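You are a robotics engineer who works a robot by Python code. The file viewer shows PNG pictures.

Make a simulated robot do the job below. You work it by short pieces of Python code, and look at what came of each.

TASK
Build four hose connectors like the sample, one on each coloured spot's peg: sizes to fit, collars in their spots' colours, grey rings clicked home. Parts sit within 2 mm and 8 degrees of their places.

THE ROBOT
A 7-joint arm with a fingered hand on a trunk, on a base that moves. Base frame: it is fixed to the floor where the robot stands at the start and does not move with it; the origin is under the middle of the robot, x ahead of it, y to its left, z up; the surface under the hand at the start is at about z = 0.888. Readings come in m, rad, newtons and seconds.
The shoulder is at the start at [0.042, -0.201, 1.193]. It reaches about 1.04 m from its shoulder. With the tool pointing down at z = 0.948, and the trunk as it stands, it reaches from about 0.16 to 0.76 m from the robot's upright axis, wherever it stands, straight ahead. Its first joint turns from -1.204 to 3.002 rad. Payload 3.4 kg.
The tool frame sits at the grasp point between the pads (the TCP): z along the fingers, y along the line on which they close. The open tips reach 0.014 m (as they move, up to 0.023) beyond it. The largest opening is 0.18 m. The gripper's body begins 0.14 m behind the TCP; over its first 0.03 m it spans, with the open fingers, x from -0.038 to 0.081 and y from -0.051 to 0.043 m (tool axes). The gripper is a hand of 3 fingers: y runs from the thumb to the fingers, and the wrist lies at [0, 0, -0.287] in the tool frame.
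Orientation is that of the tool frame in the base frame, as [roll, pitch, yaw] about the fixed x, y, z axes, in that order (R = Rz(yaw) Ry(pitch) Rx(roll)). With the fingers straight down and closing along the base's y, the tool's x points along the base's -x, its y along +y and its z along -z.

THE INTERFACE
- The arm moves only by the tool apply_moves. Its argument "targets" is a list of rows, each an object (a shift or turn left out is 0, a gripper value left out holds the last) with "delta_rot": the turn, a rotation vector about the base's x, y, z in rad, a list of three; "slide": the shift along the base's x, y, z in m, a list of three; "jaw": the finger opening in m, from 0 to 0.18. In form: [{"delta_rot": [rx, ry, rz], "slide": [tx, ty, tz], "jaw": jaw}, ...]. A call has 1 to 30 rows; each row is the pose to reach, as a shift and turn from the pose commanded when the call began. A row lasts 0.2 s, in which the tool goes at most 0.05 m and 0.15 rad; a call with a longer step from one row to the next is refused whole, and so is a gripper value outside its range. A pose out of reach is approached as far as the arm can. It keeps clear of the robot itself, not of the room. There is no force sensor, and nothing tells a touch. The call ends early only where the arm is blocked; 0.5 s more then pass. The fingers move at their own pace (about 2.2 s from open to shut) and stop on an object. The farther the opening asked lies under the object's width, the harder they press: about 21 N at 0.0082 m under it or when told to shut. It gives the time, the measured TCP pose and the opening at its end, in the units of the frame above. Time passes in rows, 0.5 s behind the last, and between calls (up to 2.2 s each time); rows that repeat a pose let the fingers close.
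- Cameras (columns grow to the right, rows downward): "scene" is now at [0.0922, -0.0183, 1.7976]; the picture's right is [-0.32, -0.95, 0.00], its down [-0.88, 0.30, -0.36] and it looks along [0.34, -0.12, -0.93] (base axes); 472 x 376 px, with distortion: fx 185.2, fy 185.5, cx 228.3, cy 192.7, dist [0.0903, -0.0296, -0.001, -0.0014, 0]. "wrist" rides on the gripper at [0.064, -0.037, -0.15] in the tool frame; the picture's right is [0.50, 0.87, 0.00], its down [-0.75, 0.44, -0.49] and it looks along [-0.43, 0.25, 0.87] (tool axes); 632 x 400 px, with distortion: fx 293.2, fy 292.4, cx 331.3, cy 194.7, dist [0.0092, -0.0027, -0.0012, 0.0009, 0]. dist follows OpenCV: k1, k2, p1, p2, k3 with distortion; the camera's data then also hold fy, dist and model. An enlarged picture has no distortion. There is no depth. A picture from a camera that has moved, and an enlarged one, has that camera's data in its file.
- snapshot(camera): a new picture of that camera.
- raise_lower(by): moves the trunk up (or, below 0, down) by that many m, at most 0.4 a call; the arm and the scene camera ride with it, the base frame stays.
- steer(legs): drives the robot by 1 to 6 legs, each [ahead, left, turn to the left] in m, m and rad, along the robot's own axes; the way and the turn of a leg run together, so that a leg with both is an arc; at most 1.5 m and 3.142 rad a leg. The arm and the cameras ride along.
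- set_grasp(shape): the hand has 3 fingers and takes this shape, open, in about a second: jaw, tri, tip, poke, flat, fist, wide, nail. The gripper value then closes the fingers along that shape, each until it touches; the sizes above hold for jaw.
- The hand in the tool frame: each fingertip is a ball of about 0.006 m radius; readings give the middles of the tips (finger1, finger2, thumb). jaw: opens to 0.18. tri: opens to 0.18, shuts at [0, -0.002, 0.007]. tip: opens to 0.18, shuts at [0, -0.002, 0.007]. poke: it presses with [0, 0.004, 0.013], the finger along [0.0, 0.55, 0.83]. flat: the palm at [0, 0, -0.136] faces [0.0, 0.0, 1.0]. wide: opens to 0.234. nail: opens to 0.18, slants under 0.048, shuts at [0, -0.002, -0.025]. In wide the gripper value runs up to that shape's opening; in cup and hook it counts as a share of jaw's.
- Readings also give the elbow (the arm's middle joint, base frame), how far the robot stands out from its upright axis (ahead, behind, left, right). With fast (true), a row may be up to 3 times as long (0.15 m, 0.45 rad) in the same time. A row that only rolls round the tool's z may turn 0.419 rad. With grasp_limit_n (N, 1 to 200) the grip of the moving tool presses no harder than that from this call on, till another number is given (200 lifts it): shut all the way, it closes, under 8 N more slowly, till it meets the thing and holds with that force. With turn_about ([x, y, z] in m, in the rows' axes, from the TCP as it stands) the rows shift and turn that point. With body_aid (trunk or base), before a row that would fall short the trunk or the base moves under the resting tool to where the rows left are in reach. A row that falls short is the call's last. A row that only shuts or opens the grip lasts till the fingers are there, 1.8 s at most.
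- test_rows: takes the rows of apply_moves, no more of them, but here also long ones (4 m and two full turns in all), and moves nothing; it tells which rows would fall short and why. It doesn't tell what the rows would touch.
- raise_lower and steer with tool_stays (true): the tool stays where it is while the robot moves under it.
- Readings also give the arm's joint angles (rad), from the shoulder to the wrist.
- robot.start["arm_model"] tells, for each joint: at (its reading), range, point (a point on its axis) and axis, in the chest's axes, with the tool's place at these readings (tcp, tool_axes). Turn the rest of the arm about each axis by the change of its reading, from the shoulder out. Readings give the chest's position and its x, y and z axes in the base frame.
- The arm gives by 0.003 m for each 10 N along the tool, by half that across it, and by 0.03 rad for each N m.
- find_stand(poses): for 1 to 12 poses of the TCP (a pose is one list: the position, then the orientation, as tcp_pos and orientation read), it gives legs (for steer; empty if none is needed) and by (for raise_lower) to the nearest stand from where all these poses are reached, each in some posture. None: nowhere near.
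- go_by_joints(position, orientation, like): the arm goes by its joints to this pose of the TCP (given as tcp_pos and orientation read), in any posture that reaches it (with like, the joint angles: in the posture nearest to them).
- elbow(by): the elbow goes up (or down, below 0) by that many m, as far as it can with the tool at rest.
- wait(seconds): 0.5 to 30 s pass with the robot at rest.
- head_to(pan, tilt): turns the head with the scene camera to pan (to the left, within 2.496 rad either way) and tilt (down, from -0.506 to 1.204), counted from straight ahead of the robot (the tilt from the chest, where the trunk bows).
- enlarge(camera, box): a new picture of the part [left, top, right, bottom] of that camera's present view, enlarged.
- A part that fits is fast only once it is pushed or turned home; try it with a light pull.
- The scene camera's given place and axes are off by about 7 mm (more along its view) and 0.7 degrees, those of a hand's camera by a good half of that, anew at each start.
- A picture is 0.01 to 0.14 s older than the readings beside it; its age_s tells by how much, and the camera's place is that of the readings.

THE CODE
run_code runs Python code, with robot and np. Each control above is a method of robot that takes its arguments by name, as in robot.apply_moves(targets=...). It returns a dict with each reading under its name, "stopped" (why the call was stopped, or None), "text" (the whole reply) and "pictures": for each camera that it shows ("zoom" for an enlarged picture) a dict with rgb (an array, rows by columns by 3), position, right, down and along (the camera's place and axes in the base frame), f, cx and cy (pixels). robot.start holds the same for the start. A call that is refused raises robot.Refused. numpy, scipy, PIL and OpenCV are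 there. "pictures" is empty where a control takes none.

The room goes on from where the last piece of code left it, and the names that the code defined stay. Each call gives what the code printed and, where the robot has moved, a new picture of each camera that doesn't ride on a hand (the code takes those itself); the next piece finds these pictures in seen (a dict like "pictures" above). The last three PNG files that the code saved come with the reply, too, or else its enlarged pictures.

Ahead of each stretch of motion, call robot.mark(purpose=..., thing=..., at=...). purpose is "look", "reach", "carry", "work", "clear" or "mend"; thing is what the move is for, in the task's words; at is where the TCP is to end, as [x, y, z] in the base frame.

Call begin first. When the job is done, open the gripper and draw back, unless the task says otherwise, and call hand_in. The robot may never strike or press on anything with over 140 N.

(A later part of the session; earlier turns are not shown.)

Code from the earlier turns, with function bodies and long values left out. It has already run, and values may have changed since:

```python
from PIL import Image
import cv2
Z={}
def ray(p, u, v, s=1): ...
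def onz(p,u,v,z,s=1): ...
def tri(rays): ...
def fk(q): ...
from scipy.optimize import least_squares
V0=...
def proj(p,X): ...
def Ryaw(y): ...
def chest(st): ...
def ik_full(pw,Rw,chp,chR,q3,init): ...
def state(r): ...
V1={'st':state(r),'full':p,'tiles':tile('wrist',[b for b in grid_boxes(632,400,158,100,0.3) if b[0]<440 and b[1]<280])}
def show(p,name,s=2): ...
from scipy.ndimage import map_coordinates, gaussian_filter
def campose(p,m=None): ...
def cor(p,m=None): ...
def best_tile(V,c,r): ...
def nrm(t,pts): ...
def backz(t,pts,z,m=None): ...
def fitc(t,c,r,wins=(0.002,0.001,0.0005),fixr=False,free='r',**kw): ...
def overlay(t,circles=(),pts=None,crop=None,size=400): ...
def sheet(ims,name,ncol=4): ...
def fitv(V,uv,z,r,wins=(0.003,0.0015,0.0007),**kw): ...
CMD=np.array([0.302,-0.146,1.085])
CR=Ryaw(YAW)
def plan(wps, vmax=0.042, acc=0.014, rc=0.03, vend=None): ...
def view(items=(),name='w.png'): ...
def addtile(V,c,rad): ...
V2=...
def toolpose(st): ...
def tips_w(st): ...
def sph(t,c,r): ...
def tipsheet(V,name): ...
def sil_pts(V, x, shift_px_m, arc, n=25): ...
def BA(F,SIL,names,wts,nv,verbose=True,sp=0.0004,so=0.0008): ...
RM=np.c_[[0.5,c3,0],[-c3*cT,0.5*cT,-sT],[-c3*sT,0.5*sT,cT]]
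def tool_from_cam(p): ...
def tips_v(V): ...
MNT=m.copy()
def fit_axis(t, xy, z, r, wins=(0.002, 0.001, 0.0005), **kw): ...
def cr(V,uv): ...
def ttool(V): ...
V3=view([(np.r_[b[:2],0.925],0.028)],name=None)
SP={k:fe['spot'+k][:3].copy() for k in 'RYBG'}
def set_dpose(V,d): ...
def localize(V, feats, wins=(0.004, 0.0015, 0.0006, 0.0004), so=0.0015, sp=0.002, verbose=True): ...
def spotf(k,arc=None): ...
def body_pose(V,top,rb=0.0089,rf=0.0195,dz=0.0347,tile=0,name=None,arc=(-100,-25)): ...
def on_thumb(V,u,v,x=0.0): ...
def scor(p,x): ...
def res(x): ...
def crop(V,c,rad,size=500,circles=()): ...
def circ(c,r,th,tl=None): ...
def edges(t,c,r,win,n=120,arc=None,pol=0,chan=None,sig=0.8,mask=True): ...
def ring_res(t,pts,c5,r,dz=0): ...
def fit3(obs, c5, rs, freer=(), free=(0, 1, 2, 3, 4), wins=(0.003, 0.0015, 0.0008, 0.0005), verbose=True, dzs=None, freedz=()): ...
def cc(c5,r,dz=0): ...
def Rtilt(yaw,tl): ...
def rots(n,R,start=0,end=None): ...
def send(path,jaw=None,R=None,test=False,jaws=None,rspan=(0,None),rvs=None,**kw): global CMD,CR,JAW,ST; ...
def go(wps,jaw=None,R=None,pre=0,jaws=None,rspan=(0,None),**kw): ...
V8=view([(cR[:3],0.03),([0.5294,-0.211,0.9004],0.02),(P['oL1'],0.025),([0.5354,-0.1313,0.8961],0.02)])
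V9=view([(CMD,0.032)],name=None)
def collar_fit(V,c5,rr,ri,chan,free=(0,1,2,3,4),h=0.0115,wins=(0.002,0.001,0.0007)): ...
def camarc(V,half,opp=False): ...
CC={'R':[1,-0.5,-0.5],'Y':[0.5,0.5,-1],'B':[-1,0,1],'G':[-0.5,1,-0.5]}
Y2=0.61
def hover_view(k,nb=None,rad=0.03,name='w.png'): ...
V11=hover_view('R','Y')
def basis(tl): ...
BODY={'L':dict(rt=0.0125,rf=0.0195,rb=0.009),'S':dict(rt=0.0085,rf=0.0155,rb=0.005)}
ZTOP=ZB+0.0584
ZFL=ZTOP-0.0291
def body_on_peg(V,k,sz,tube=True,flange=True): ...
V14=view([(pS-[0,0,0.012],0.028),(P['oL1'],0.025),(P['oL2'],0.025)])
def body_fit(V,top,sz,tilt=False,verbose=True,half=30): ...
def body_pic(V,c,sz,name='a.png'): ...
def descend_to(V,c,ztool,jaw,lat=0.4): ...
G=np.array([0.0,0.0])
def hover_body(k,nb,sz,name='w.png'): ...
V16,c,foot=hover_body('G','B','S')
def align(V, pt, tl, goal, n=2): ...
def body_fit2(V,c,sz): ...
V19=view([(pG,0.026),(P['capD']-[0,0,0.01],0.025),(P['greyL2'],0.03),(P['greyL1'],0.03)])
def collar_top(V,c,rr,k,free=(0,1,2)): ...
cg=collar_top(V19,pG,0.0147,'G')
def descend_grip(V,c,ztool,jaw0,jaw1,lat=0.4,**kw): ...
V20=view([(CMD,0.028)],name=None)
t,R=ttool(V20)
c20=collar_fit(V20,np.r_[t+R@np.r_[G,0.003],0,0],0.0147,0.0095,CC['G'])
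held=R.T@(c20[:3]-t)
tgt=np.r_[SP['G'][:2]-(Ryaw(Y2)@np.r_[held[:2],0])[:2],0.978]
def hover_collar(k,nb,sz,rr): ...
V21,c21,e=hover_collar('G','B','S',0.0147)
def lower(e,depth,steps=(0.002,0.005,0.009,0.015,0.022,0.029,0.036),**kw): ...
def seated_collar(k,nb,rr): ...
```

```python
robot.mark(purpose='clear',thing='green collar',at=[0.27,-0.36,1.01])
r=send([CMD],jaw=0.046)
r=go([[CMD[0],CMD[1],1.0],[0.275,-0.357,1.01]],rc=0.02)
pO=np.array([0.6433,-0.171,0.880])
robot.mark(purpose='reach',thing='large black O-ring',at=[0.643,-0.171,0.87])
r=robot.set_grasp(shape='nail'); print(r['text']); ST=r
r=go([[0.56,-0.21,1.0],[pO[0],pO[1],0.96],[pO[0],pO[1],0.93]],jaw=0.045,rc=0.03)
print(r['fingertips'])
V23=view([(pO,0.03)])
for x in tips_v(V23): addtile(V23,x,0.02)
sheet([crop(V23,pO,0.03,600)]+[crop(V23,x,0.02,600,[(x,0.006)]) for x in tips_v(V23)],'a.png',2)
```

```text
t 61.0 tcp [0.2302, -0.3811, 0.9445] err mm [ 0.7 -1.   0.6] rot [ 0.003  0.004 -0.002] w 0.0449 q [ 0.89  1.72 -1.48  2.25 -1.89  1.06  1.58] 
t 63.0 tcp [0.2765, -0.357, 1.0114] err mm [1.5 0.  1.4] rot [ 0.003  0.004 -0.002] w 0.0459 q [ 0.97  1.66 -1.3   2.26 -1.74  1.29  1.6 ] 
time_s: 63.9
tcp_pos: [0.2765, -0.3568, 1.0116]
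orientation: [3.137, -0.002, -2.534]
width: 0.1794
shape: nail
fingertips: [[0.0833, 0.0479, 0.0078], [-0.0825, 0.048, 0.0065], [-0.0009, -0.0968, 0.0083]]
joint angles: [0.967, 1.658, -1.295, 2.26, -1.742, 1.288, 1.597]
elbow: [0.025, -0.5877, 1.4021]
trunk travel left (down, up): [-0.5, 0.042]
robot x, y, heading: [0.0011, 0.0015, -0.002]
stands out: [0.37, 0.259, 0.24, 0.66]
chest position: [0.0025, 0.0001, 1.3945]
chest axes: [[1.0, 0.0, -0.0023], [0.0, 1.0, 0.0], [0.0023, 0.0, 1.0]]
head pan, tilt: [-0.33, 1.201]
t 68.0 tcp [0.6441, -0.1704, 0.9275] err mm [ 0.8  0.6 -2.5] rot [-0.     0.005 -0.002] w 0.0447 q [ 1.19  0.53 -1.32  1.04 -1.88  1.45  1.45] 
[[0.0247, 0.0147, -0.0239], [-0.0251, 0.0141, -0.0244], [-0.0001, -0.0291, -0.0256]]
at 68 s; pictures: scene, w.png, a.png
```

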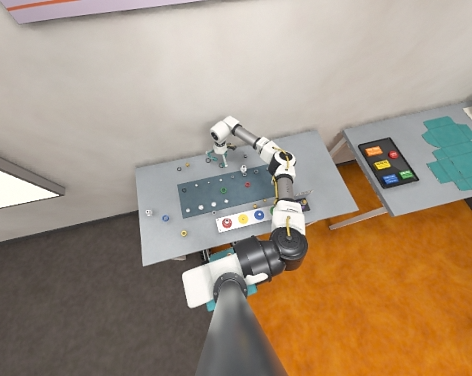

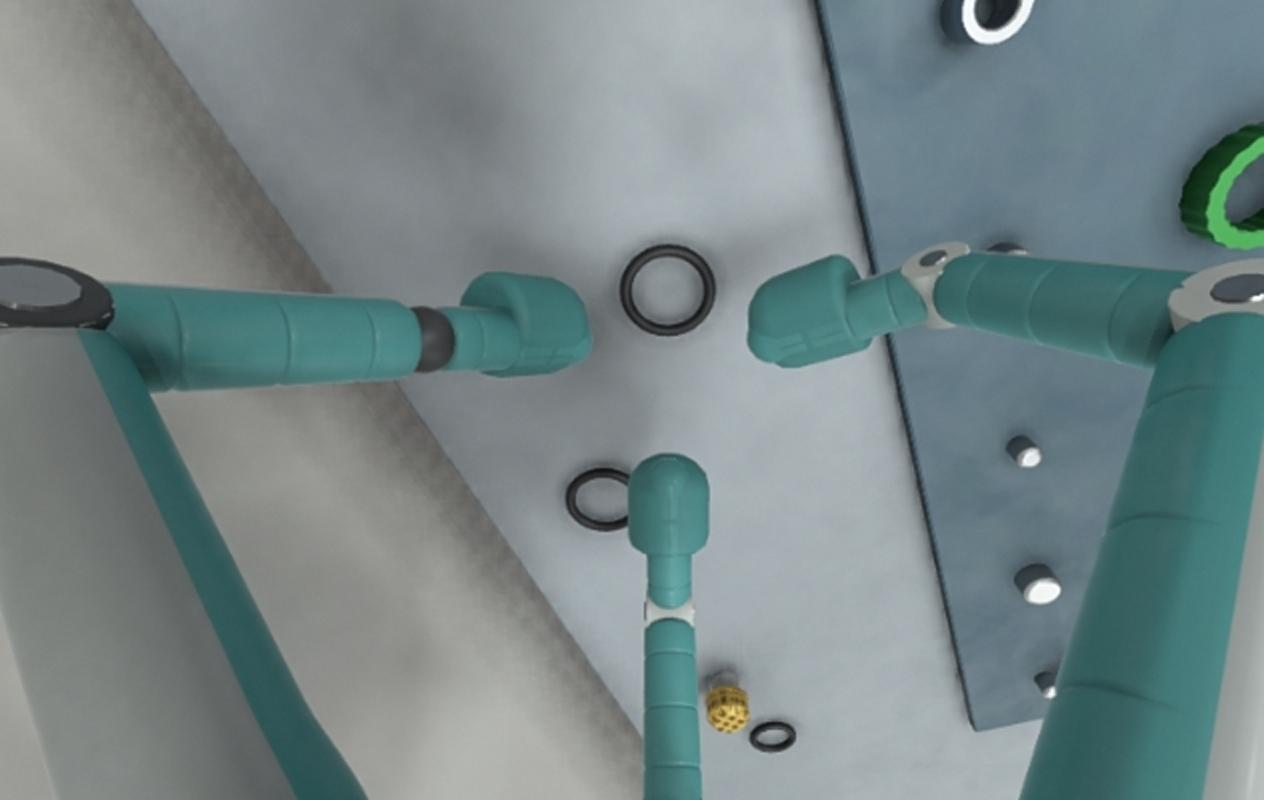

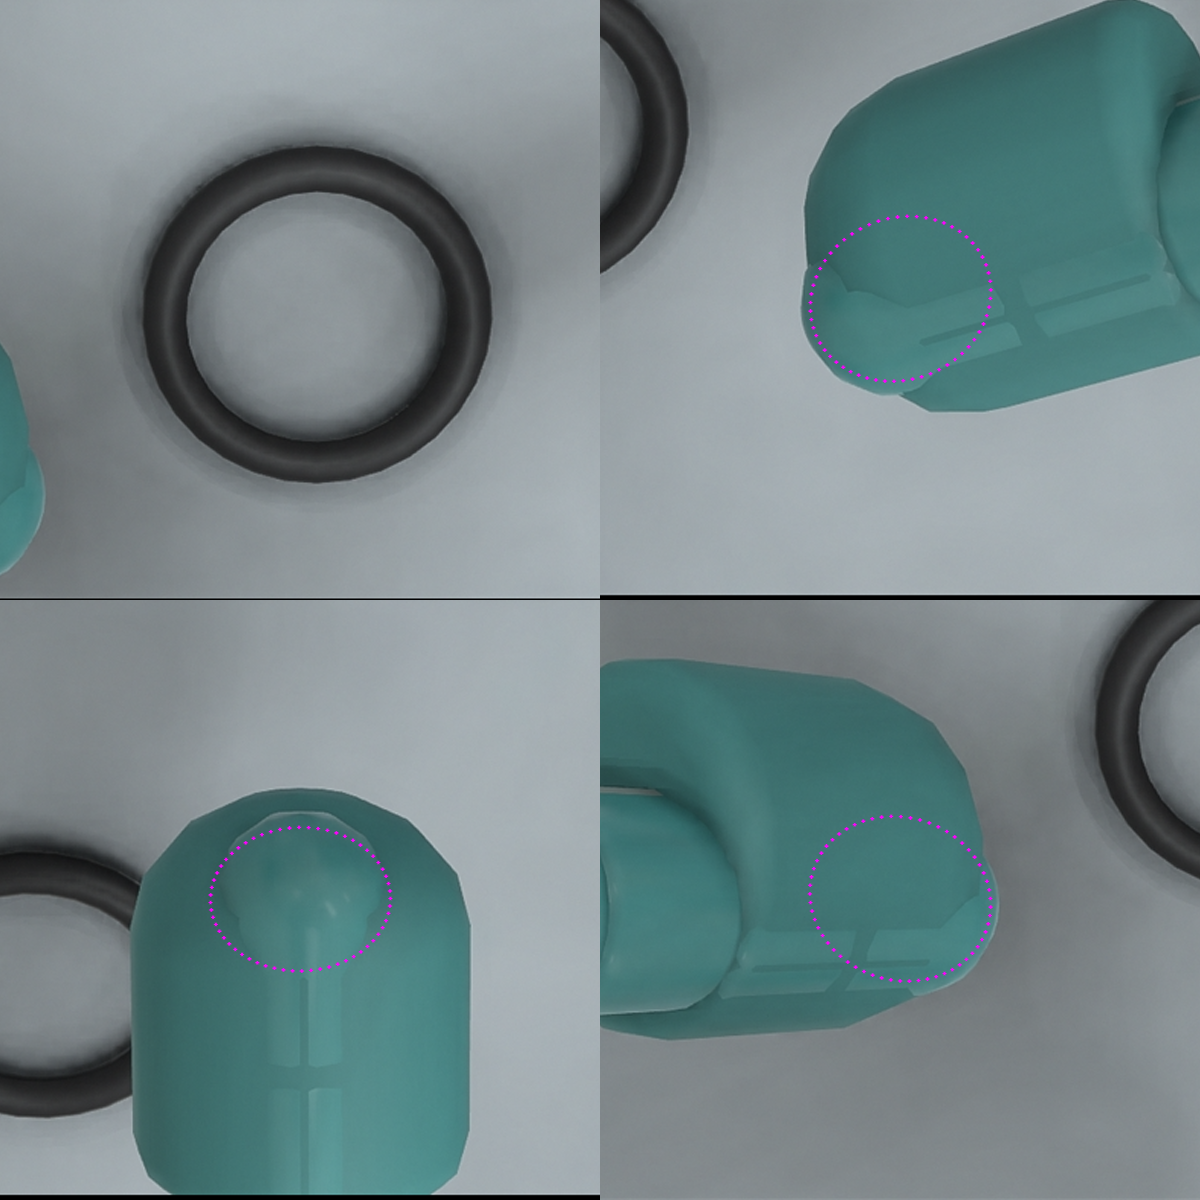

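```python
def torus_sil(t,c5,R_,a,side,n=120):
    th=np.linspace(0,2*np.pi,n,endpoint=False); B=basis(c5[3:]); X=circ(c5,R_,th); tg=np.c_[-np.sin(th),np.cos(th),0*th]@B.T
    o=campose(t)[0]; v=X-o; v/=np.linalg.norm(v,axis=1)[:,None]; nn=np.cross(tg,v); nn/=np.linalg.norm(nn,axis=1)[:,None]
    nn*=np.sign((nn*(X-c5[:3])).sum(1))[:,None]*side
    return X+a*nn,nn
def torus_edges(t,c5,R_,a,side,win,arcs=None):
    X,nn=torus_sil(t,c5,R_,a,side); pc=cor(t); uv=proj(pc,X); nr=proj(pc,X+1e-4*nn)-uv; sc=np.linalg.norm(nr,axis=1); nr/=sc[:,None]
    wpx=max(2,win*sc.mean()/1e-4); s=np.arange(-wpx-1,wpx+1.01,0.25)
    edges(t,c5,R_,0.0005,n=8)
    im=gaussian_filter(np.log(t['rgb'].astype(np.float32).mean(2)+25),0.8)
    pr=map_coordinates(im,[uv[:,1,None]+nr[:,1,None]*s,uv[:,0,None]+nr[:,0,None]*s],order=1,mode='nearest'); g=pr[:,8:]-pr[:,:-8]; ss=s[4:-4]; i=g.argmax(1); st=g.max(1)
    pts=uv+nr*ss[i][:,None]; H,W=im.shape
    ok=(i>0)&(i<len(ss)-1)&(st>0.35*np.percentile(st,80))&(pts[:,0]>3)&(pts[:,0]<W-4)&(pts[:,1]>3)&(pts[:,1]<H-4)
    ok&=t['teal'][np.clip(pts[:,1].round().astype(int),0,H-1),np.clip(pts[:,0].round().astype(int),0,W-1)]==0
    return pts[ok]
def torus_res(t,pts,c5,R_,a):
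    o,R=campose(t); d=nrm(t,pts)@R.T; d/=np.linalg.norm(d,axis=1)[:,None]; B=basis(c5[3:]); o=B.T@(o-c5[:3]); d=d@B
    X=o+d*(-o[2]/d[:,2])[:,None]
    for it in range(6):
        C=X.copy(); C[:,2]=0; C*=R_/np.linalg.norm(C,axis=1)[:,None]; X=o+d*((C-o)*d).sum(1)[:,None]
    return np.linalg.norm(X-C,axis=1)-a
def torus_fit(ts,c5,R_,a,free=(0,1,2),wins=(0.002,0.001,0.0005),verbose=True):
    x=np.r_[c5,R_,a].astype(float); free=list(free)
    for w in wins:
        E=[(t,torus_edges(t,x[:5],x[5],x[6],sd,w)) for t in ts for sd in (1,-1)]
        def res(y):
            z=x.copy(); z[free]=y; return np.concatenate([torus_res(t,p_,z[:5],z[5],z[6]) for t,p_ in E if len(p_)])
        s=least_squares(res,x[free],loss='cauchy',f_scale=max(w/5,0.0001),x_scale=np.array([1e-3]*3+[0.05]*2+[1e-3]*2)[free]); x[free]=s.x
    if verbose: print('c',x[:3],'tilt',np.round(np.degrees(np.arctan(x[3:5])),1),'R,a',np.round(x[5:]*1e3,2),'med',round(float(np.median(np.abs(s.fun)))*1e3,3),[len(p_) for t,p_ in E])
    return x
def torus_pic(V,x,rad=0.028,size=700,extra=()):
    t=best_tile(V,x[:3],rad); return crop(V,x[:3],rad,size,[torus_sil(t,x[:5],x[5],x[6],1,60)[0],torus_sil(t,x[:5],x[5],x[6],-1,60)[0]]+list(extra))
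tt=V23['tiles'][0]
x=torus_fit([tt],np.r_[pO+[0,0,0.0002],0,0],0.0153,0.0022,free=(0,1),wins=(0.003,0.002))
x=torus_fit([tt],x[:5],x[5],x[6],free=(0,1,5,6))
for V in (V8,V14): y=torus_fit([best_tile(V,x[:3],0.02)],x[:5],x[5],x[6],free=(0,1,5,6))
y=torus_fit([tt,best_tile(V8,x[:3],0.02),best_tile(V14,x[:3],0.02),best_tile(V0,x[:3],0.02)],x[:5],x[5],x[6],free=(0,1,2,5,6))
t,R=ttool(V23); print(t,CMD,'in tool',R.T@(x[:3]-t)*1000)
sheet([torus_pic(V23,x)],'a.png',1)
```

```text
c [ 0.6427 -0.1685  0.8802] tilt [0. 0.] R,a [15.3  2.2] med 0.059 [120, 115]
c [ 0.6426 -0.1684  0.8802] tilt [0. 0.] R,a [15.35  2.16] med 0.036 [120, 98]
c [ 0.6433 -0.1711  0.8802] tilt [0. 0.] R,a [15.24  2.13] med 0.033 [102, 90]
c [ 0.643  -0.1693  0.8802] tilt [0. 0.] R,a [15.21  2.47] med 0.093 [117, 116]
c [ 0.6429 -0.168   0.8788] tilt [0. 0.] R,a [15.4   2.16] med 0.104 [120, 107, 17, 20, 92, 88, 70, 90]
[ 0.6428 -0.1694  0.9303] [ 0.6433 -0.171   0.93  ] in tool [-0.3859  0.7112 50.097 ]
at 68 s; pictures: a.png
```

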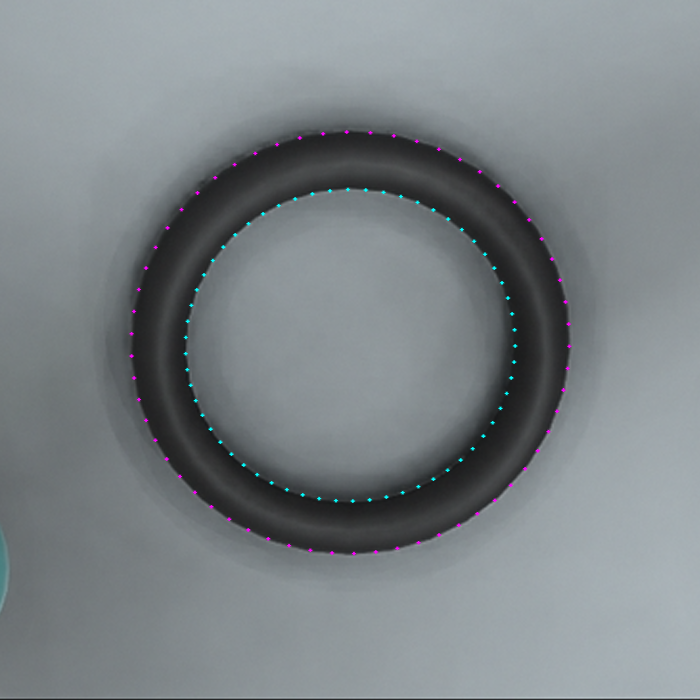

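```python
OR={'L':(0.0153,0.0021),'S':(0.0118,0.0021)}
r=descend_to(V23,x,-0.0185,0.045)
print(r['fingertips'])
def oring_view(sz,rel,free=(0,1,2),name='a.png',tl=(0,0),wins=(0.003,0.0015,0.0007,0.0004)):
    V=view([(CMD+CR@np.array(rel),0.028)],name=None); t,R=ttool(V)
    x=torus_fit([V['tiles'][0]],np.r_[t+R@np.array(rel),tl],*OR[sz],free=(0,1),wins=wins[:2],verbose=False)
    x=torus_fit([V['tiles'][0]],x[:5],*OR[sz],free=free,wins=wins[1:])
    print('in tool',R.T@(x[:3]-t)*1000,'tool',t)
    if name: sheet([torus_pic(V,x,0.032,900)],name,1)
    return V,x
V24,x=oring_view('L',[0,0,-0.0185])
```

```text
t 69.6 tcp [0.6424, -0.1704, 0.8632] err mm [-0.7 -0.5  1.8] rot [-0.    -0.    -0.004] w 0.0453 q [ 1.11  0.48 -1.33  0.92 -1.91  1.34  1.4 ] 
[[0.0247, 0.0147, -0.0239], [-0.0251, 0.0141, -0.0244], [-0.0001, -0.0291, -0.0256]]
c [ 0.6419 -0.1691  0.8798] tilt [0. 0.] R,a [15.3  2.1] med 0.046 [111, 95]
in tool [ -0.1493  -0.1531 -17.9098] tool [ 0.6417 -0.169   0.8619]
at 70 s; pictures: scene, a.png
```

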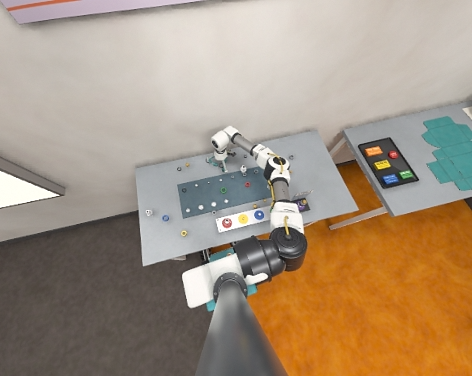

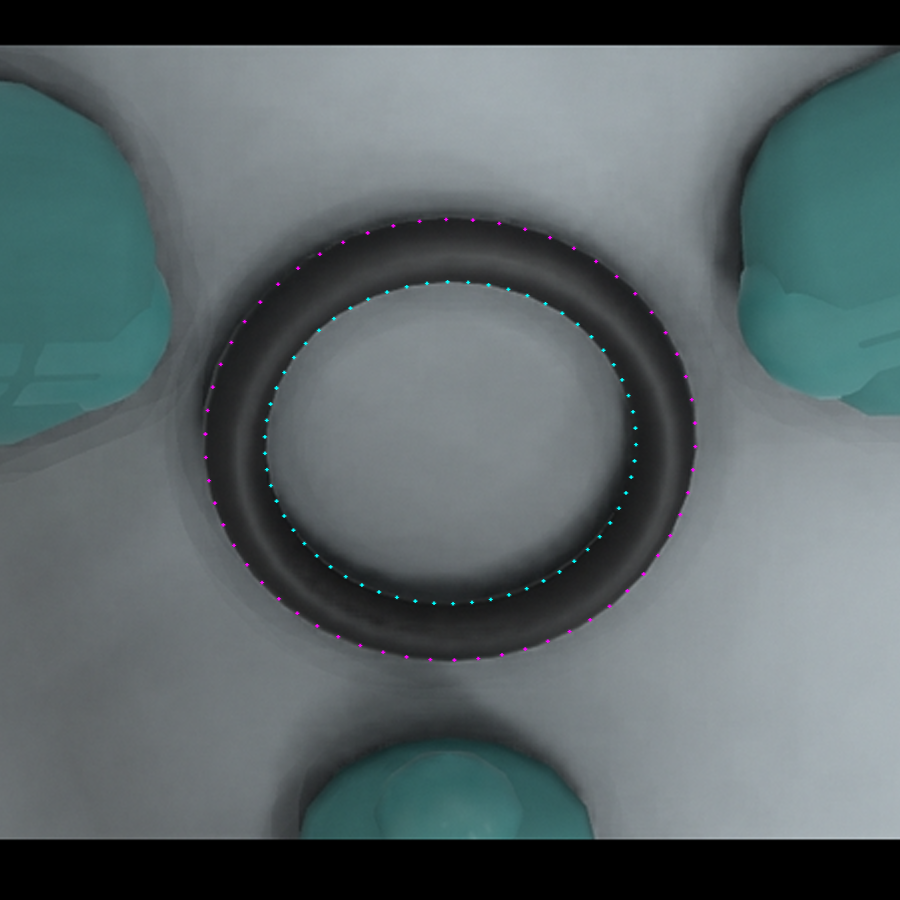

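```python
r=send([CMD+[0,0,-0.003],CMD+[0,0,-0.0047]]); print(r['fingertips'])
V25,x=oring_view('L',[0,0,-0.022])
```

```text
t 70.3 tcp [0.6424, -0.1717, 0.862] err mm [-0.7 -1.8  5.3] rot [-0.003 -0.001 -0.007] w 0.0457 q [ 1.11  0.48 -1.33  0.92 -1.91  1.34  1.4 ] 
[[0.0251, 0.0152, -0.0251], [-0.0247, 0.0148, -0.0251], [0.0, -0.0283, -0.0259]]
c [ 0.6427 -0.1698  0.8796] tilt [0. 0.] R,a [15.3  2.1] med 0.051 [109, 96]
in tool [ -0.0926   0.1934 -18.57  ] tool [ 0.6428 -0.17    0.861 ]
at 70 s; pictures: scene, a.png
```

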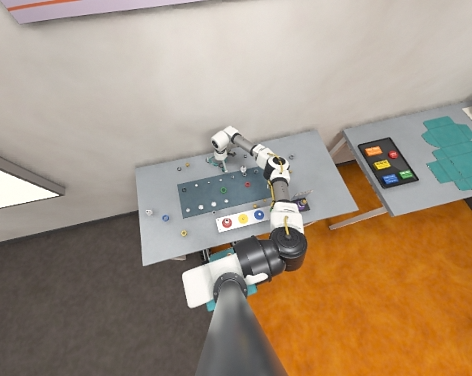

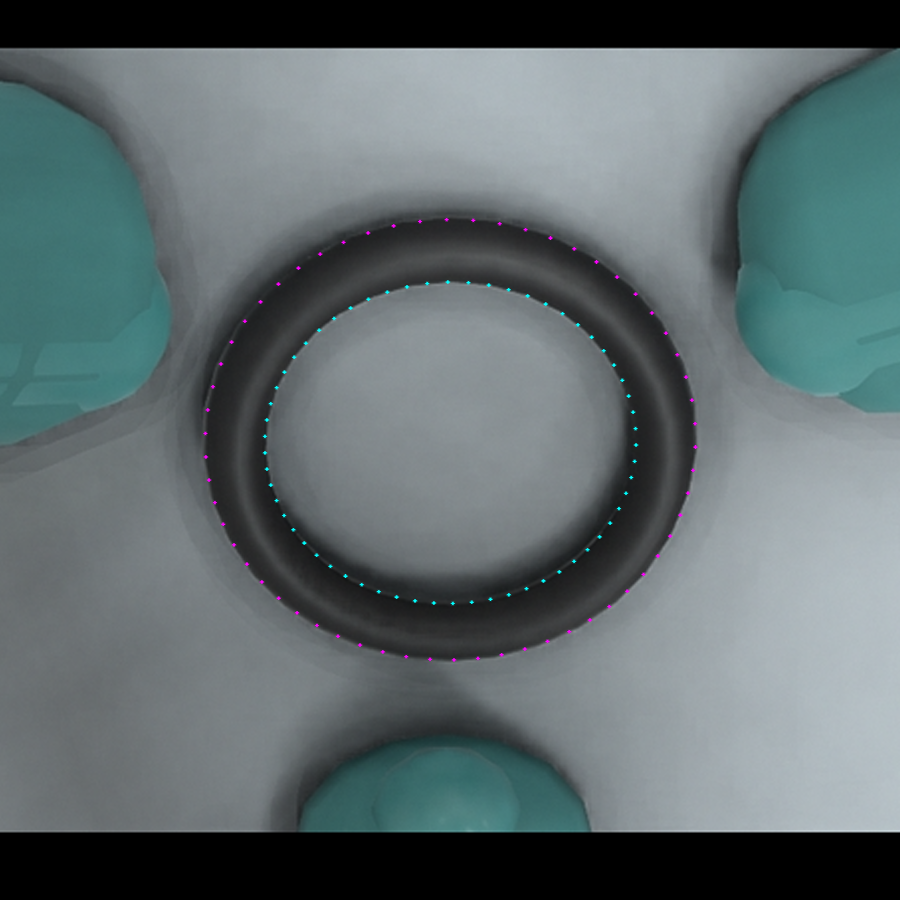

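```python
c=CMD+[0,0,0.0028]
r=send([c,c,c,c],jaws=[0.045,0,0,0],grasp_limit_n=5); print(r['fingertips'])
V26,x=oring_view('L',[0,0,-0.0185],free=(0,1,2,3,4))
```

```text
t 71.7 tcp [0.6435, -0.1705, 0.8615] err mm [ 0.4 -0.6  2. ] rot [-0.001  0.002 -0.004] w 0.033 q [ 1.11  0.47 -1.33  0.91 -1.91  1.34  1.4 ] 
[[0.0176, 0.0096, -0.0261], [-0.0177, 0.0098, -0.0262], [-0.0004, -0.0229, -0.0253]]
c [ 0.6446 -0.1702  0.8807] tilt [-0.3 -0.4] R,a [15.3  2.1] med 0.046 [71, 93]
in tool [ -1.2271  -0.6592 -18.8939] tool [ 0.6433 -0.1703  0.8619]
at 72 s; pictures: scene, a.png
```

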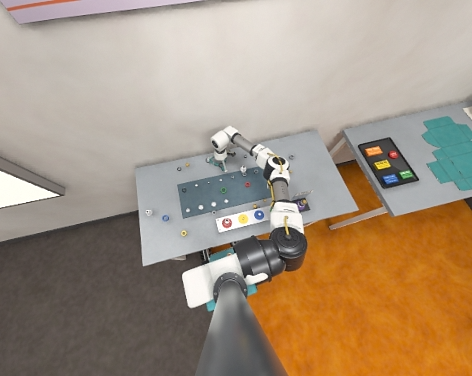

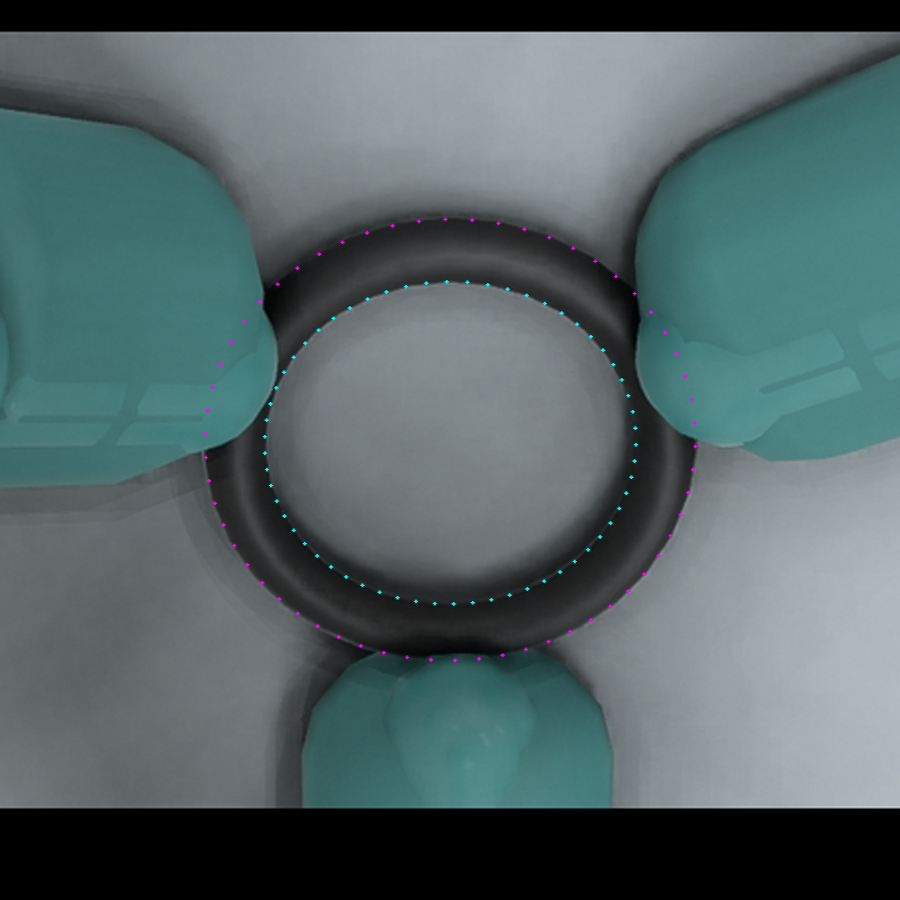

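```python
robot.mark(purpose='carry',thing='large O-ring onto the body on the red peg',at=[0.2527,-0.0804,0.925])
r=send([CMD+[0,0,z] for z in (0.005,0.013,0.021,0.029)]); print(r['fingertips'])
V27,x=oring_view('L',[-0.001,-0.0005,-0.0185],free=(0,1,2,3,4))
```

```text
t 73.2 tcp [0.6428, -0.1712, 0.8879] err mm [-0.3 -1.3 -0.6] rot [ 0.001  0.003 -0.004] w 0.0199 q [ 1.14  0.5  -1.33  0.98 -1.9   1.38  1.42] 
[[0.0122, 0.0069, -0.025], [-0.0125, 0.0074, -0.0253], [-0.0003, -0.0169, -0.0259]]
c [ 0.6391 -0.1759  0.9166] tilt [4.5 7.7] R,a [15.3  2.1] med 0.115 [21, 11]
in tool [  5.7078  -4.6998 -28.2913] tool [ 0.6411 -0.1687  0.8883]
at 73 s; pictures: scene, a.png
```

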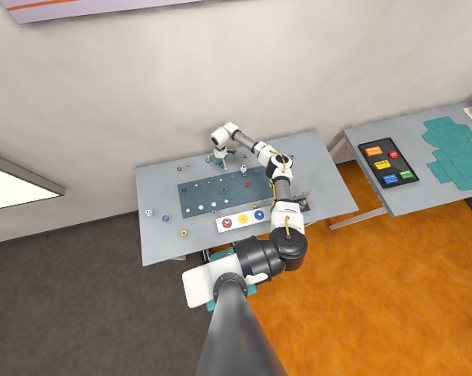

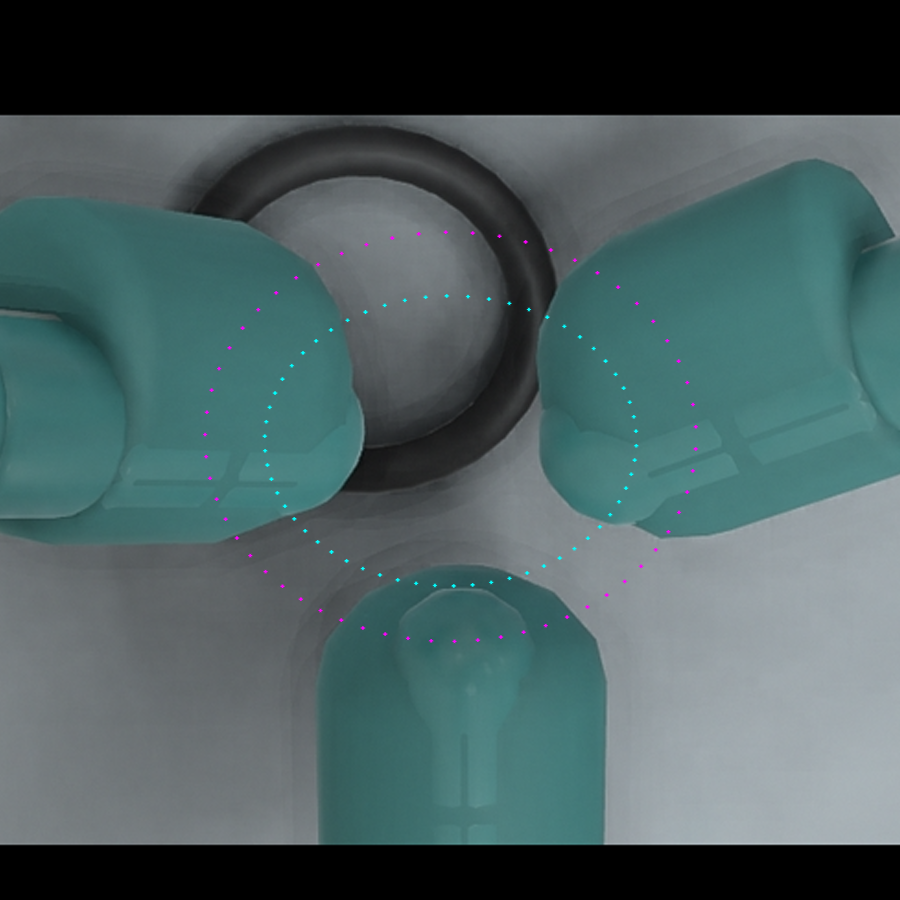

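```python
def tip_sil(V,k,r0=0.0062):
    t0,R0_=tool_from_cam(V['full']); x=t0+R0_@np.array(V['st']['fingertips'][k])
    cands=[]
    for t in V['tiles']:
        t={a:b for a,b in t.items() if a!='dpose'}; uv=sph(t,x,r0); H,W=t['rgb'].shape[:2]
        m=uv.mean(0); ang=np.degrees(np.arctan2(*(uv-m).T[::-1])); rad=np.linalg.norm(uv-m,axis=1); o=np.argsort(ang)
        arc={0:(120,195),1:(-135,-45),2:(-10,55)}[k]
        im=gaussian_filter(t['rgb'].astype(np.float32)@np.array([1,-0.5,-0.5],np.float32),0.8); out=[]
        for a in np.linspace(arc[0],arc[1],20):
            rr=np.interp((a+180)%360-180,ang[o],rad[o],period=360); d=np.array([np.cos(np.radians(a)),np.sin(np.radians(a))])
            s=np.arange(0.7*rr,1.3*rr,0.25); U=m[0]+d[0]*s; Vv=m[1]+d[1]*s
            if U.min()<2 or U.max()>W-3 or Vv.min()<2 or Vv.max()>H-3: continue
            pr=map_coordinates(im,[Vv,U],order=1); g=pr[8:]-pr[:-8]
            if g.max()>6: out.append(m+d*s[4:-4][g.argmax()])
        cands.append((len(out),t['f'],t,np.array(out)))
    cands.sort(key=lambda a:(a[0],a[1])); n,_,t,pp=cands[-1]
    return (t,pp,x) if n>=15 else None
SS=[];ims=[]
for nm,V,ks in (('V1',V1,[1]),('V2',V2,[0,1,2]),('V3',V3,[0,1,2]),('V8',V8,[0,2]),('V9',V9,[0,1,2]),('V14',V14,[0,2]),('V19',V19,[0,2]),('V23',V23,[0,2]),('V24',V24,[0,2]),('V27',V27,[0,2])):
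    for k in ks:
        o=tip_sil(V,k)
        if o: SS.append((nm,k)+o); ims.append(overlay(o[0],[(o[2],0.006)],o[1],crop=2.2,size=260))
def res(x):
    m=np.r_[x[:3],MNT[3:]]; out=[x[5:]/0.0004]
    for j,(nm,k,t,pp,xx) in enumerate(SS):
        o,R=campose(t,m); d=nrm(t,pp)@R.T; d/=np.linalg.norm(d,axis=1)[:,None]
        out.append((np.linalg.norm(np.cross(xx+x[5+3*j:8+3*j]-o,d),axis=1)-x[3])/0.0002)
    return np.concatenate(out)
s=least_squares(res,np.r_[MNT[:3],0.006,0,np.zeros(3*len(SS))],x_scale=1e-3,loss='soft_l1')
sd=np.sqrt(np.diag(np.linalg.pinv(s.jac.T@s.jac)))
print('mount t',s.x[:3]*1e3,'was',MNT[:3]*1e3,'ball r',s.x[3]*1e3,'sd',sd[:4]*1e3); print('change in tool axes',RM@(s.x[:3]-MNT[:3])*1e3)
print([(a[0],a[1]) for a in SS]); print(np.round(s.x[5:].reshape(-1,3)*1e3,1).tolist())
print('nail distal joint',on_thumb(V23,432,340,0.008)*1e3,'middle',on_thumb(V23,20,292,0.01)*1e3)
sheet(ims,'a.png',7)
```

```text
mount t [-2.8285  3.7186 -3.5571] was [-2.9809  3.8904 -2.8528] ball r 6.403554451833027 sd [0.1253 0.1382 0.9776 0.0958]
change in tool axes [ 0.505  -0.1156 -0.5295]
[('V1', 1), ('V2', 0), ('V2', 1), ('V2', 2), ('V3', 0), ('V3', 1), ('V3', 2), ('V8', 2), ('V9', 0), ('V9', 1), ('V9', 2), ('V14', 0), ('V14', 2), ('V19', 0), ('V19', 2), ('V23', 0), ('V23', 2), ('V24', 0), ('V24', 2), ('V27', 0), ('V27', 2)]
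[[-0.2, 0.2, 0.3], [0.9, -0.4, -0.2], [-0.6, -0.3, -0.1], [-0.5, 0.2, 0.1], [0.6, 0.6, 0.0], [0.1, -0.5, -0.2], [0.8, -0.0, -0.0], [0.0, -0.4, -0.1], [-0.4, -0.1, 0.0], [-0.2, -0.3, -0.1], [0.3, -0.6, -0.1], [0.1, 0.8, 0.2], [0.3, 0.2, 0.1], [0.6, 0.4, 0.1], [0.3, 0.2, 0.1], [-0.2, -0.1, -0.1], [-0.2, -0.0, -0.1], [-0.2, -0.2, -0.1], [-0.2, 0.3, 0.0], [0.3, 0.1, 0.1], [-0.9, 0.5, 0.1]]
nail distal joint [  8.     -50.9688 -66.1304] middle [ 10.     -85.0576 -96.1292]
at 73 s; pictures: a.png
```

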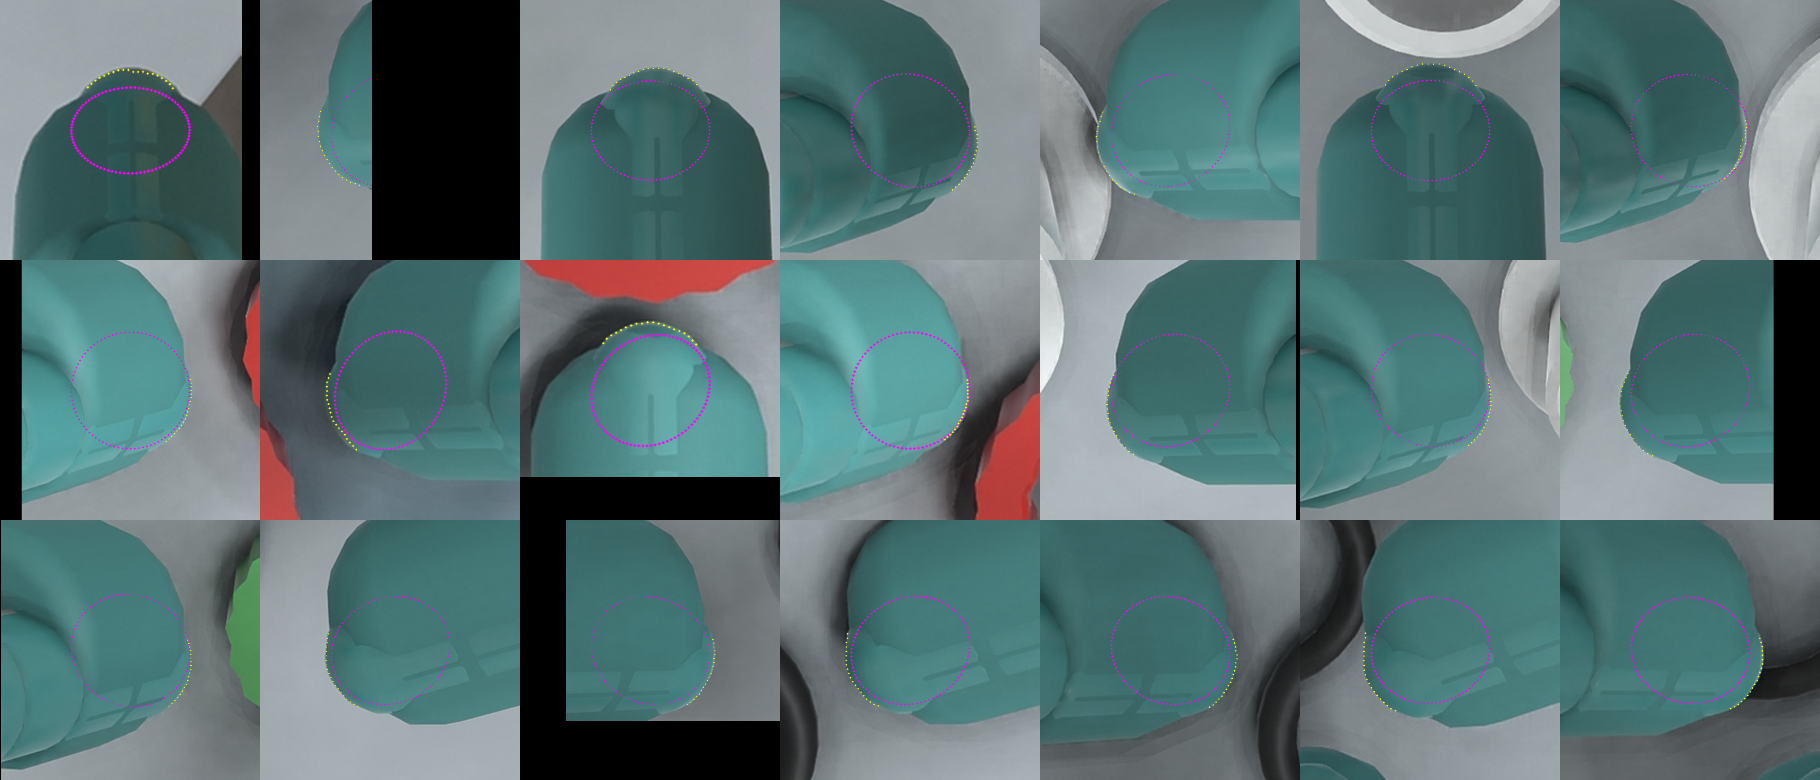

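```python
t,R=ttool(V27); tt=V27['tiles'][0]; addtile(V27,[0.646,-0.174,0.88],0.03); tt=V27['tiles'][-1]
best=None
for dx in np.arange(-0.008,0.0081,0.004):
  for dy in np.arange(-0.008,0.0081,0.004):
    try: y=torus_fit([tt],np.r_[0.643+dx,-0.170+dy,0.880,0,0],*OR['L'],free=(0,1),wins=(0.003,0.001,0.0005),verbose=False)
    except Exception: continue
    n=sum((np.abs(torus_res(tt,p_,y[:5],*OR['L']))<0.0002).sum() for p_ in [torus_edges(tt,y[:5],*OR['L'],sd,0.0005) for sd in(1,-1)] if len(p_))
    if best is None or n>best[0]: best=(n,y)
x=torus_fit([tt],best[1][:5],*OR['L'],free=(0,1,2),wins=(0.001,0.0005)); print(R.T@(x[:3]-t)*1000)
robot.mark(purpose='mend',thing='large black O-ring',at=[float(x[0]),float(x[1]),0.86])
rel=R.T@(x[:3]-t); lat=R@np.r_[rel[:2]-[-0.0005,0],0]; c0=CMD.copy(); dz=rel[2]+0.0175
r=send([c0+lat*0.6,c0+lat+[0,0,-0.004],c0+lat+[0,0,-0.012],c0+lat+[0,0,-dz+0.004],c0+lat+[0,0,-dz]],jaw=0.042,grasp_limit_n=200); print(r['fingertips'])
V28,x=oring_view('L',[0,0,-0.0175])
```

```text
c [ 0.6481 -0.174   0.88  ] tilt [0. 0.] R,a [15.3  2.1] med 0.029 [50, 52]
[-2.7849 -8.3916  8.2537]
t 75.3 tcp [0.6489, -0.1771, 0.8626] err mm [-0.8 -1.6 -0.1] rot [-0.     0.005 -0.004] w 0.0413 q [ 1.12  0.47 -1.33  0.88 -1.9   1.34  1.37] 
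[[0.0233, 0.0132, -0.025], [-0.0236, 0.0129, -0.0254], [-0.0003, -0.0273, -0.0255]]
c [ 0.6488 -0.1741  0.8813] tilt [0. 0.] R,a [15.3  2.1] med 0.051 [110, 97]
in tool [ -0.5773   0.506  -17.7965] tool [ 0.6486 -0.1748  0.8635]
at 75 s; pictures: scene, a.png
```

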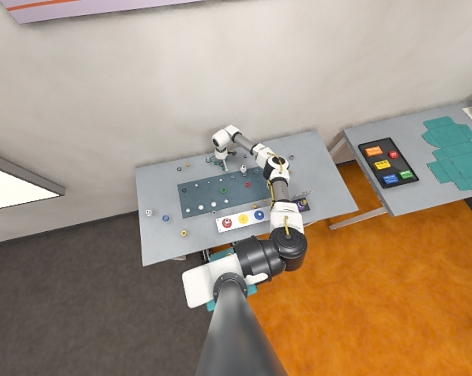

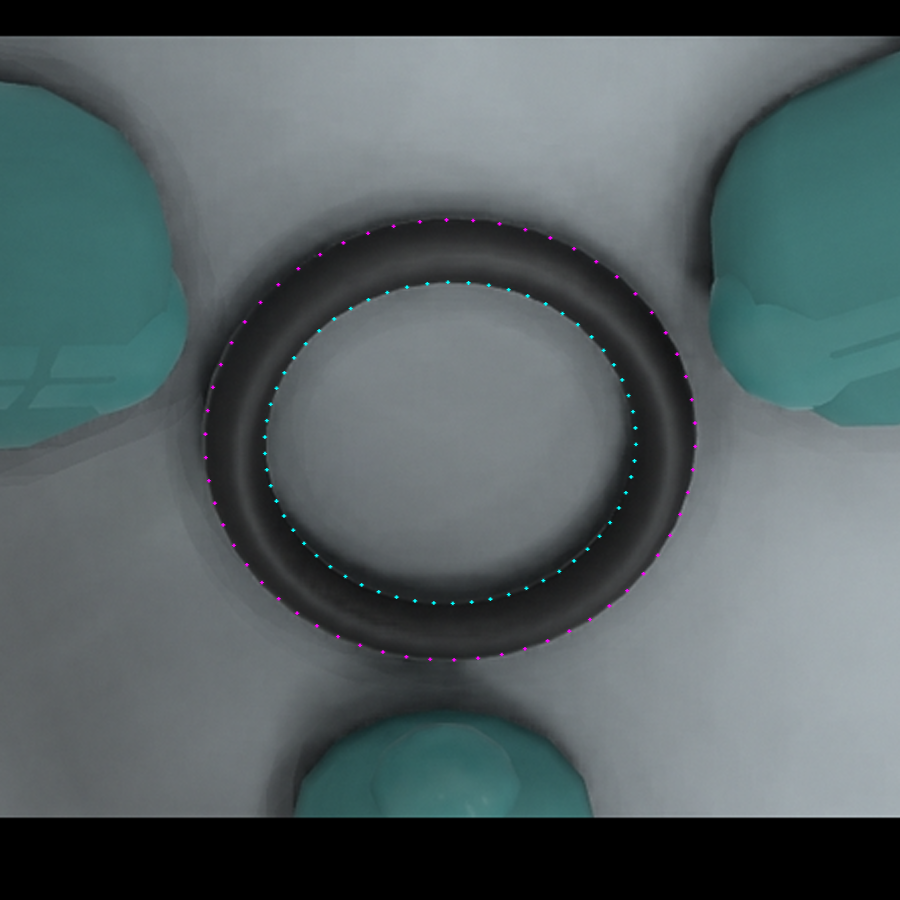

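```python
r=send([CMD+[0,0,-0.004],CMD+[0,0,-0.008]]); print(r['fingertips'])
V29,x=oring_view('L',[0,0,-0.019])
```

```text
t 76.3 tcp [0.6493, -0.1767, 0.861] err mm [-0.4 -1.2  6.3] rot [-0.001 -0.003 -0.006] w 0.043 q [ 1.12  0.46 -1.33  0.88 -1.91  1.33  1.37] 
[[0.0242, 0.0139, -0.0246], [-0.0233, 0.014, -0.0259], [-0.0002, -0.0269, -0.0264]]
c [ 0.6479 -0.174   0.88  ] tilt [0. 0.] R,a [15.3  2.1] med 0.045 [110, 98]
in tool [ -0.4677   0.8838 -18.9292] tool [ 0.6481 -0.175   0.8611]
at 76 s; pictures: scene, a.png
```

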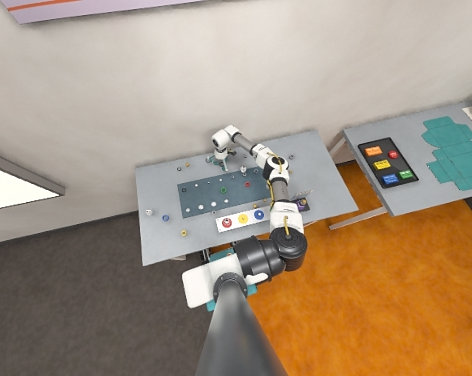

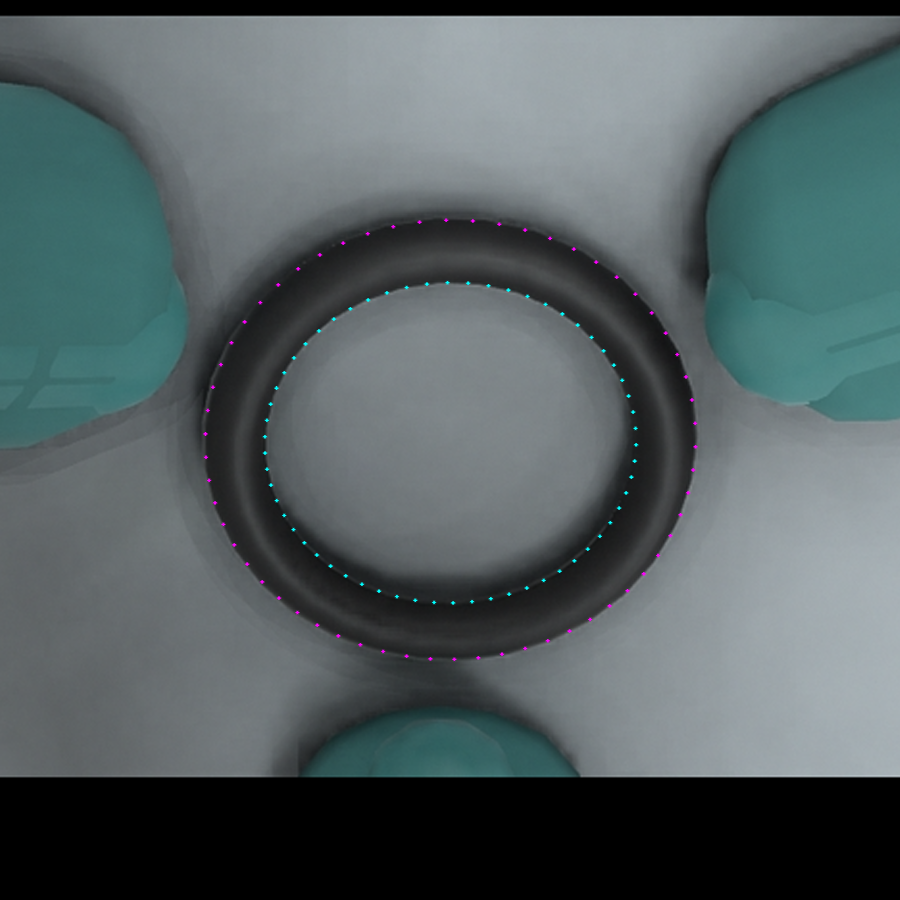

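```python
r=send([CMD,CMD],jaws=[0.0315,0.0315]); print(r['fingertips'])
V30,x=oring_view('L',[0,0,-0.019],free=(0,1,2,3,4))
```

```text
t 77.4 tcp [0.6505, -0.1755, 0.8603] err mm [0.8 0.  5.6] rot [-0.003 -0.001 -0.004] w 0.0332 q [ 1.12  0.46 -1.33  0.87 -1.91  1.33  1.36] 
[[0.0187, 0.0103, -0.026], [-0.0182, 0.0095, -0.026], [-0.0004, -0.02, -0.029]]
c [ 0.6514 -0.1739  0.8812] tilt [-0.2 -0.7] R,a [15.3  2.1] med 0.035 [67, 81]
in tool [ -1.1348  -0.405  -19.9936] tool [ 0.6503 -0.1742  0.8612]
at 77 s; pictures: scene, a.png
```

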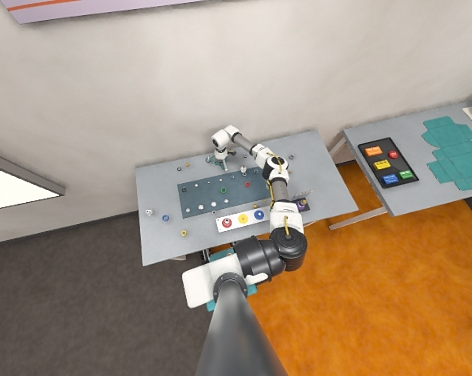

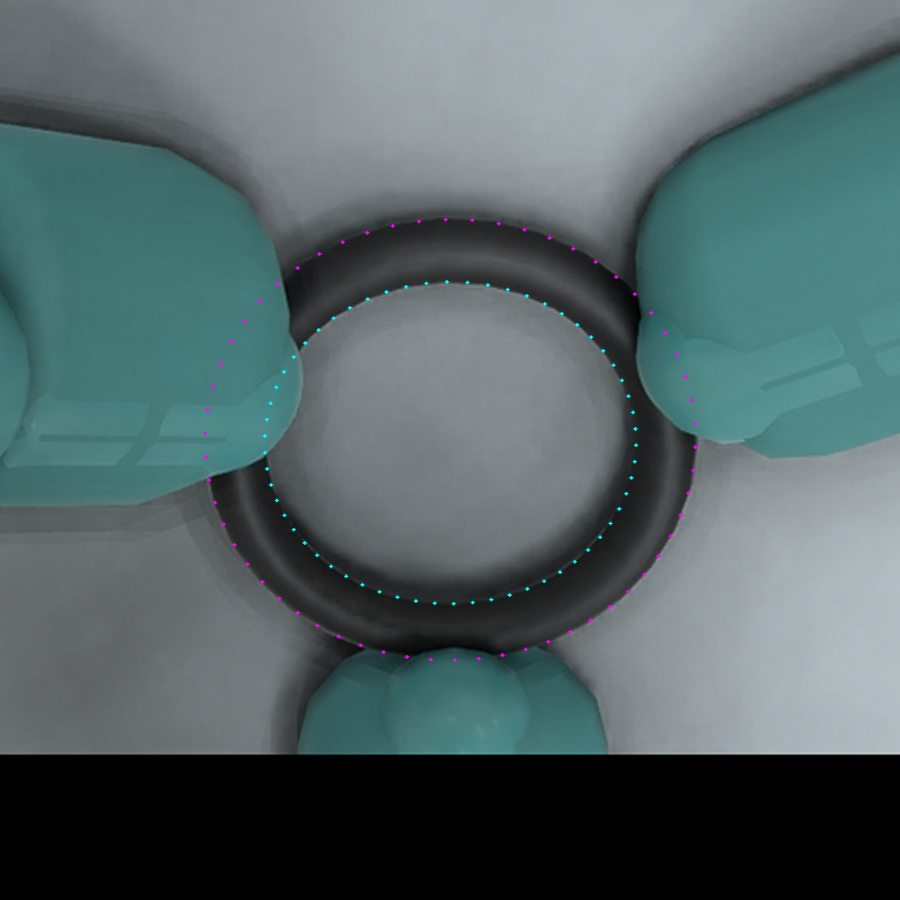

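```python
Vf=V19['full']; pc=cor(Vf)
im=cv2.resize(Vf['rgb'][235:335,250:490],None,fx=6,fy=6,interpolation=cv2.INTER_CUBIC)
# top and bottom edge of the plate's right side face
g=gaussian_filter(Vf['rgb'].astype(np.float32),(0.5,0.5,0)); out=[]
for u in range(365,460,6):
    v0=int(287-(u-350)*(287-254)/(468-350)); s_=np.arange(v0-8,v0+10,0.1); pr=map_coordinates(g.mean(2),[s_,np.full(len(s_),u)],order=3); d=np.gradient(pr)
    out.append((u,s_[d.argmin()],s_[d.argmax()]))
out=np.array(out)
bot=np.array([onz(pc,u,a,0.878) for u,a,b_ in out]); 
for h in (0.006,0.008,0.010):
    top=np.array([onz(pc,u,b_,0.878+h) for u,a,b_ in out]); dv=bot[-1]-bot[0]; nn=np.array([-dv[1],dv[0]])/np.linalg.norm(dv[:2]); print(h,np.mean((top-bot)[:,:2]@nn)*1e3)
# L1 top by triangulation of wrist views
rs=[]
for V,uv in ((V16,(160,710)),(V8,(700,5)),(V14,(918,12))):
    rs.append(ray(cor(V['full']),*uv,2))
rs.append(ray(cor(Z['w1']),503,338,2)); print(tri([rs[0],rs[3]]),tri(rs))
cs=[]
for V in (V16,V0,V8,V14):
    pass
print('socket top',tri([ray(cor(V14['full']),981,216,2),ray(cor(Z['w1']),890,277,2)]))
print('plate corner',tri([ray(cor(V16['full']),348,132,2),ray(cor(V19['full']),941,514,2),ray(cor(V0['full']),560,70,2)]))
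print('greenL top',tri([ray(cor(V16['full']),516,741,2),ray(cor(V11['full']),188,367,2),ray(cor(V14['full']),1176,328,2),ray(cor(V1['full']),369,112,2)]))
Image.fromarray(im).save('a.png')
```

```text
0.006 -0.6742761526958858
0.008 1.4150314320964639
0.01 3.504339016888807
(array([ 0.555 , -0.2924,  0.9431]), [0.0002716368051213837, 0.00027163680512141616]) (array([ 0.5531, -0.2935,  0.9448]), [0.0006694417067953425, 0.002007134509575909, 0.0016060652987464259, 0.0007334481439022591])
socket top (array([ 0.529 , -0.2112,  0.9004]), [0.00014572480219870204, 0.00014572480219865648])
plate corner (array([ 0.3197, -0.4753,  0.885 ]), [0.00040456011646959996, 0.0003296254100966537, 0.0006605862789744674])
greenL top (array([ 0.4608, -0.1257,  0.8973]), [0.0015308406710786077, 0.0009666822103568313, 0.0004942208429876509, 0.0018800793559209732])
at 77 s; pictures: a.png
```

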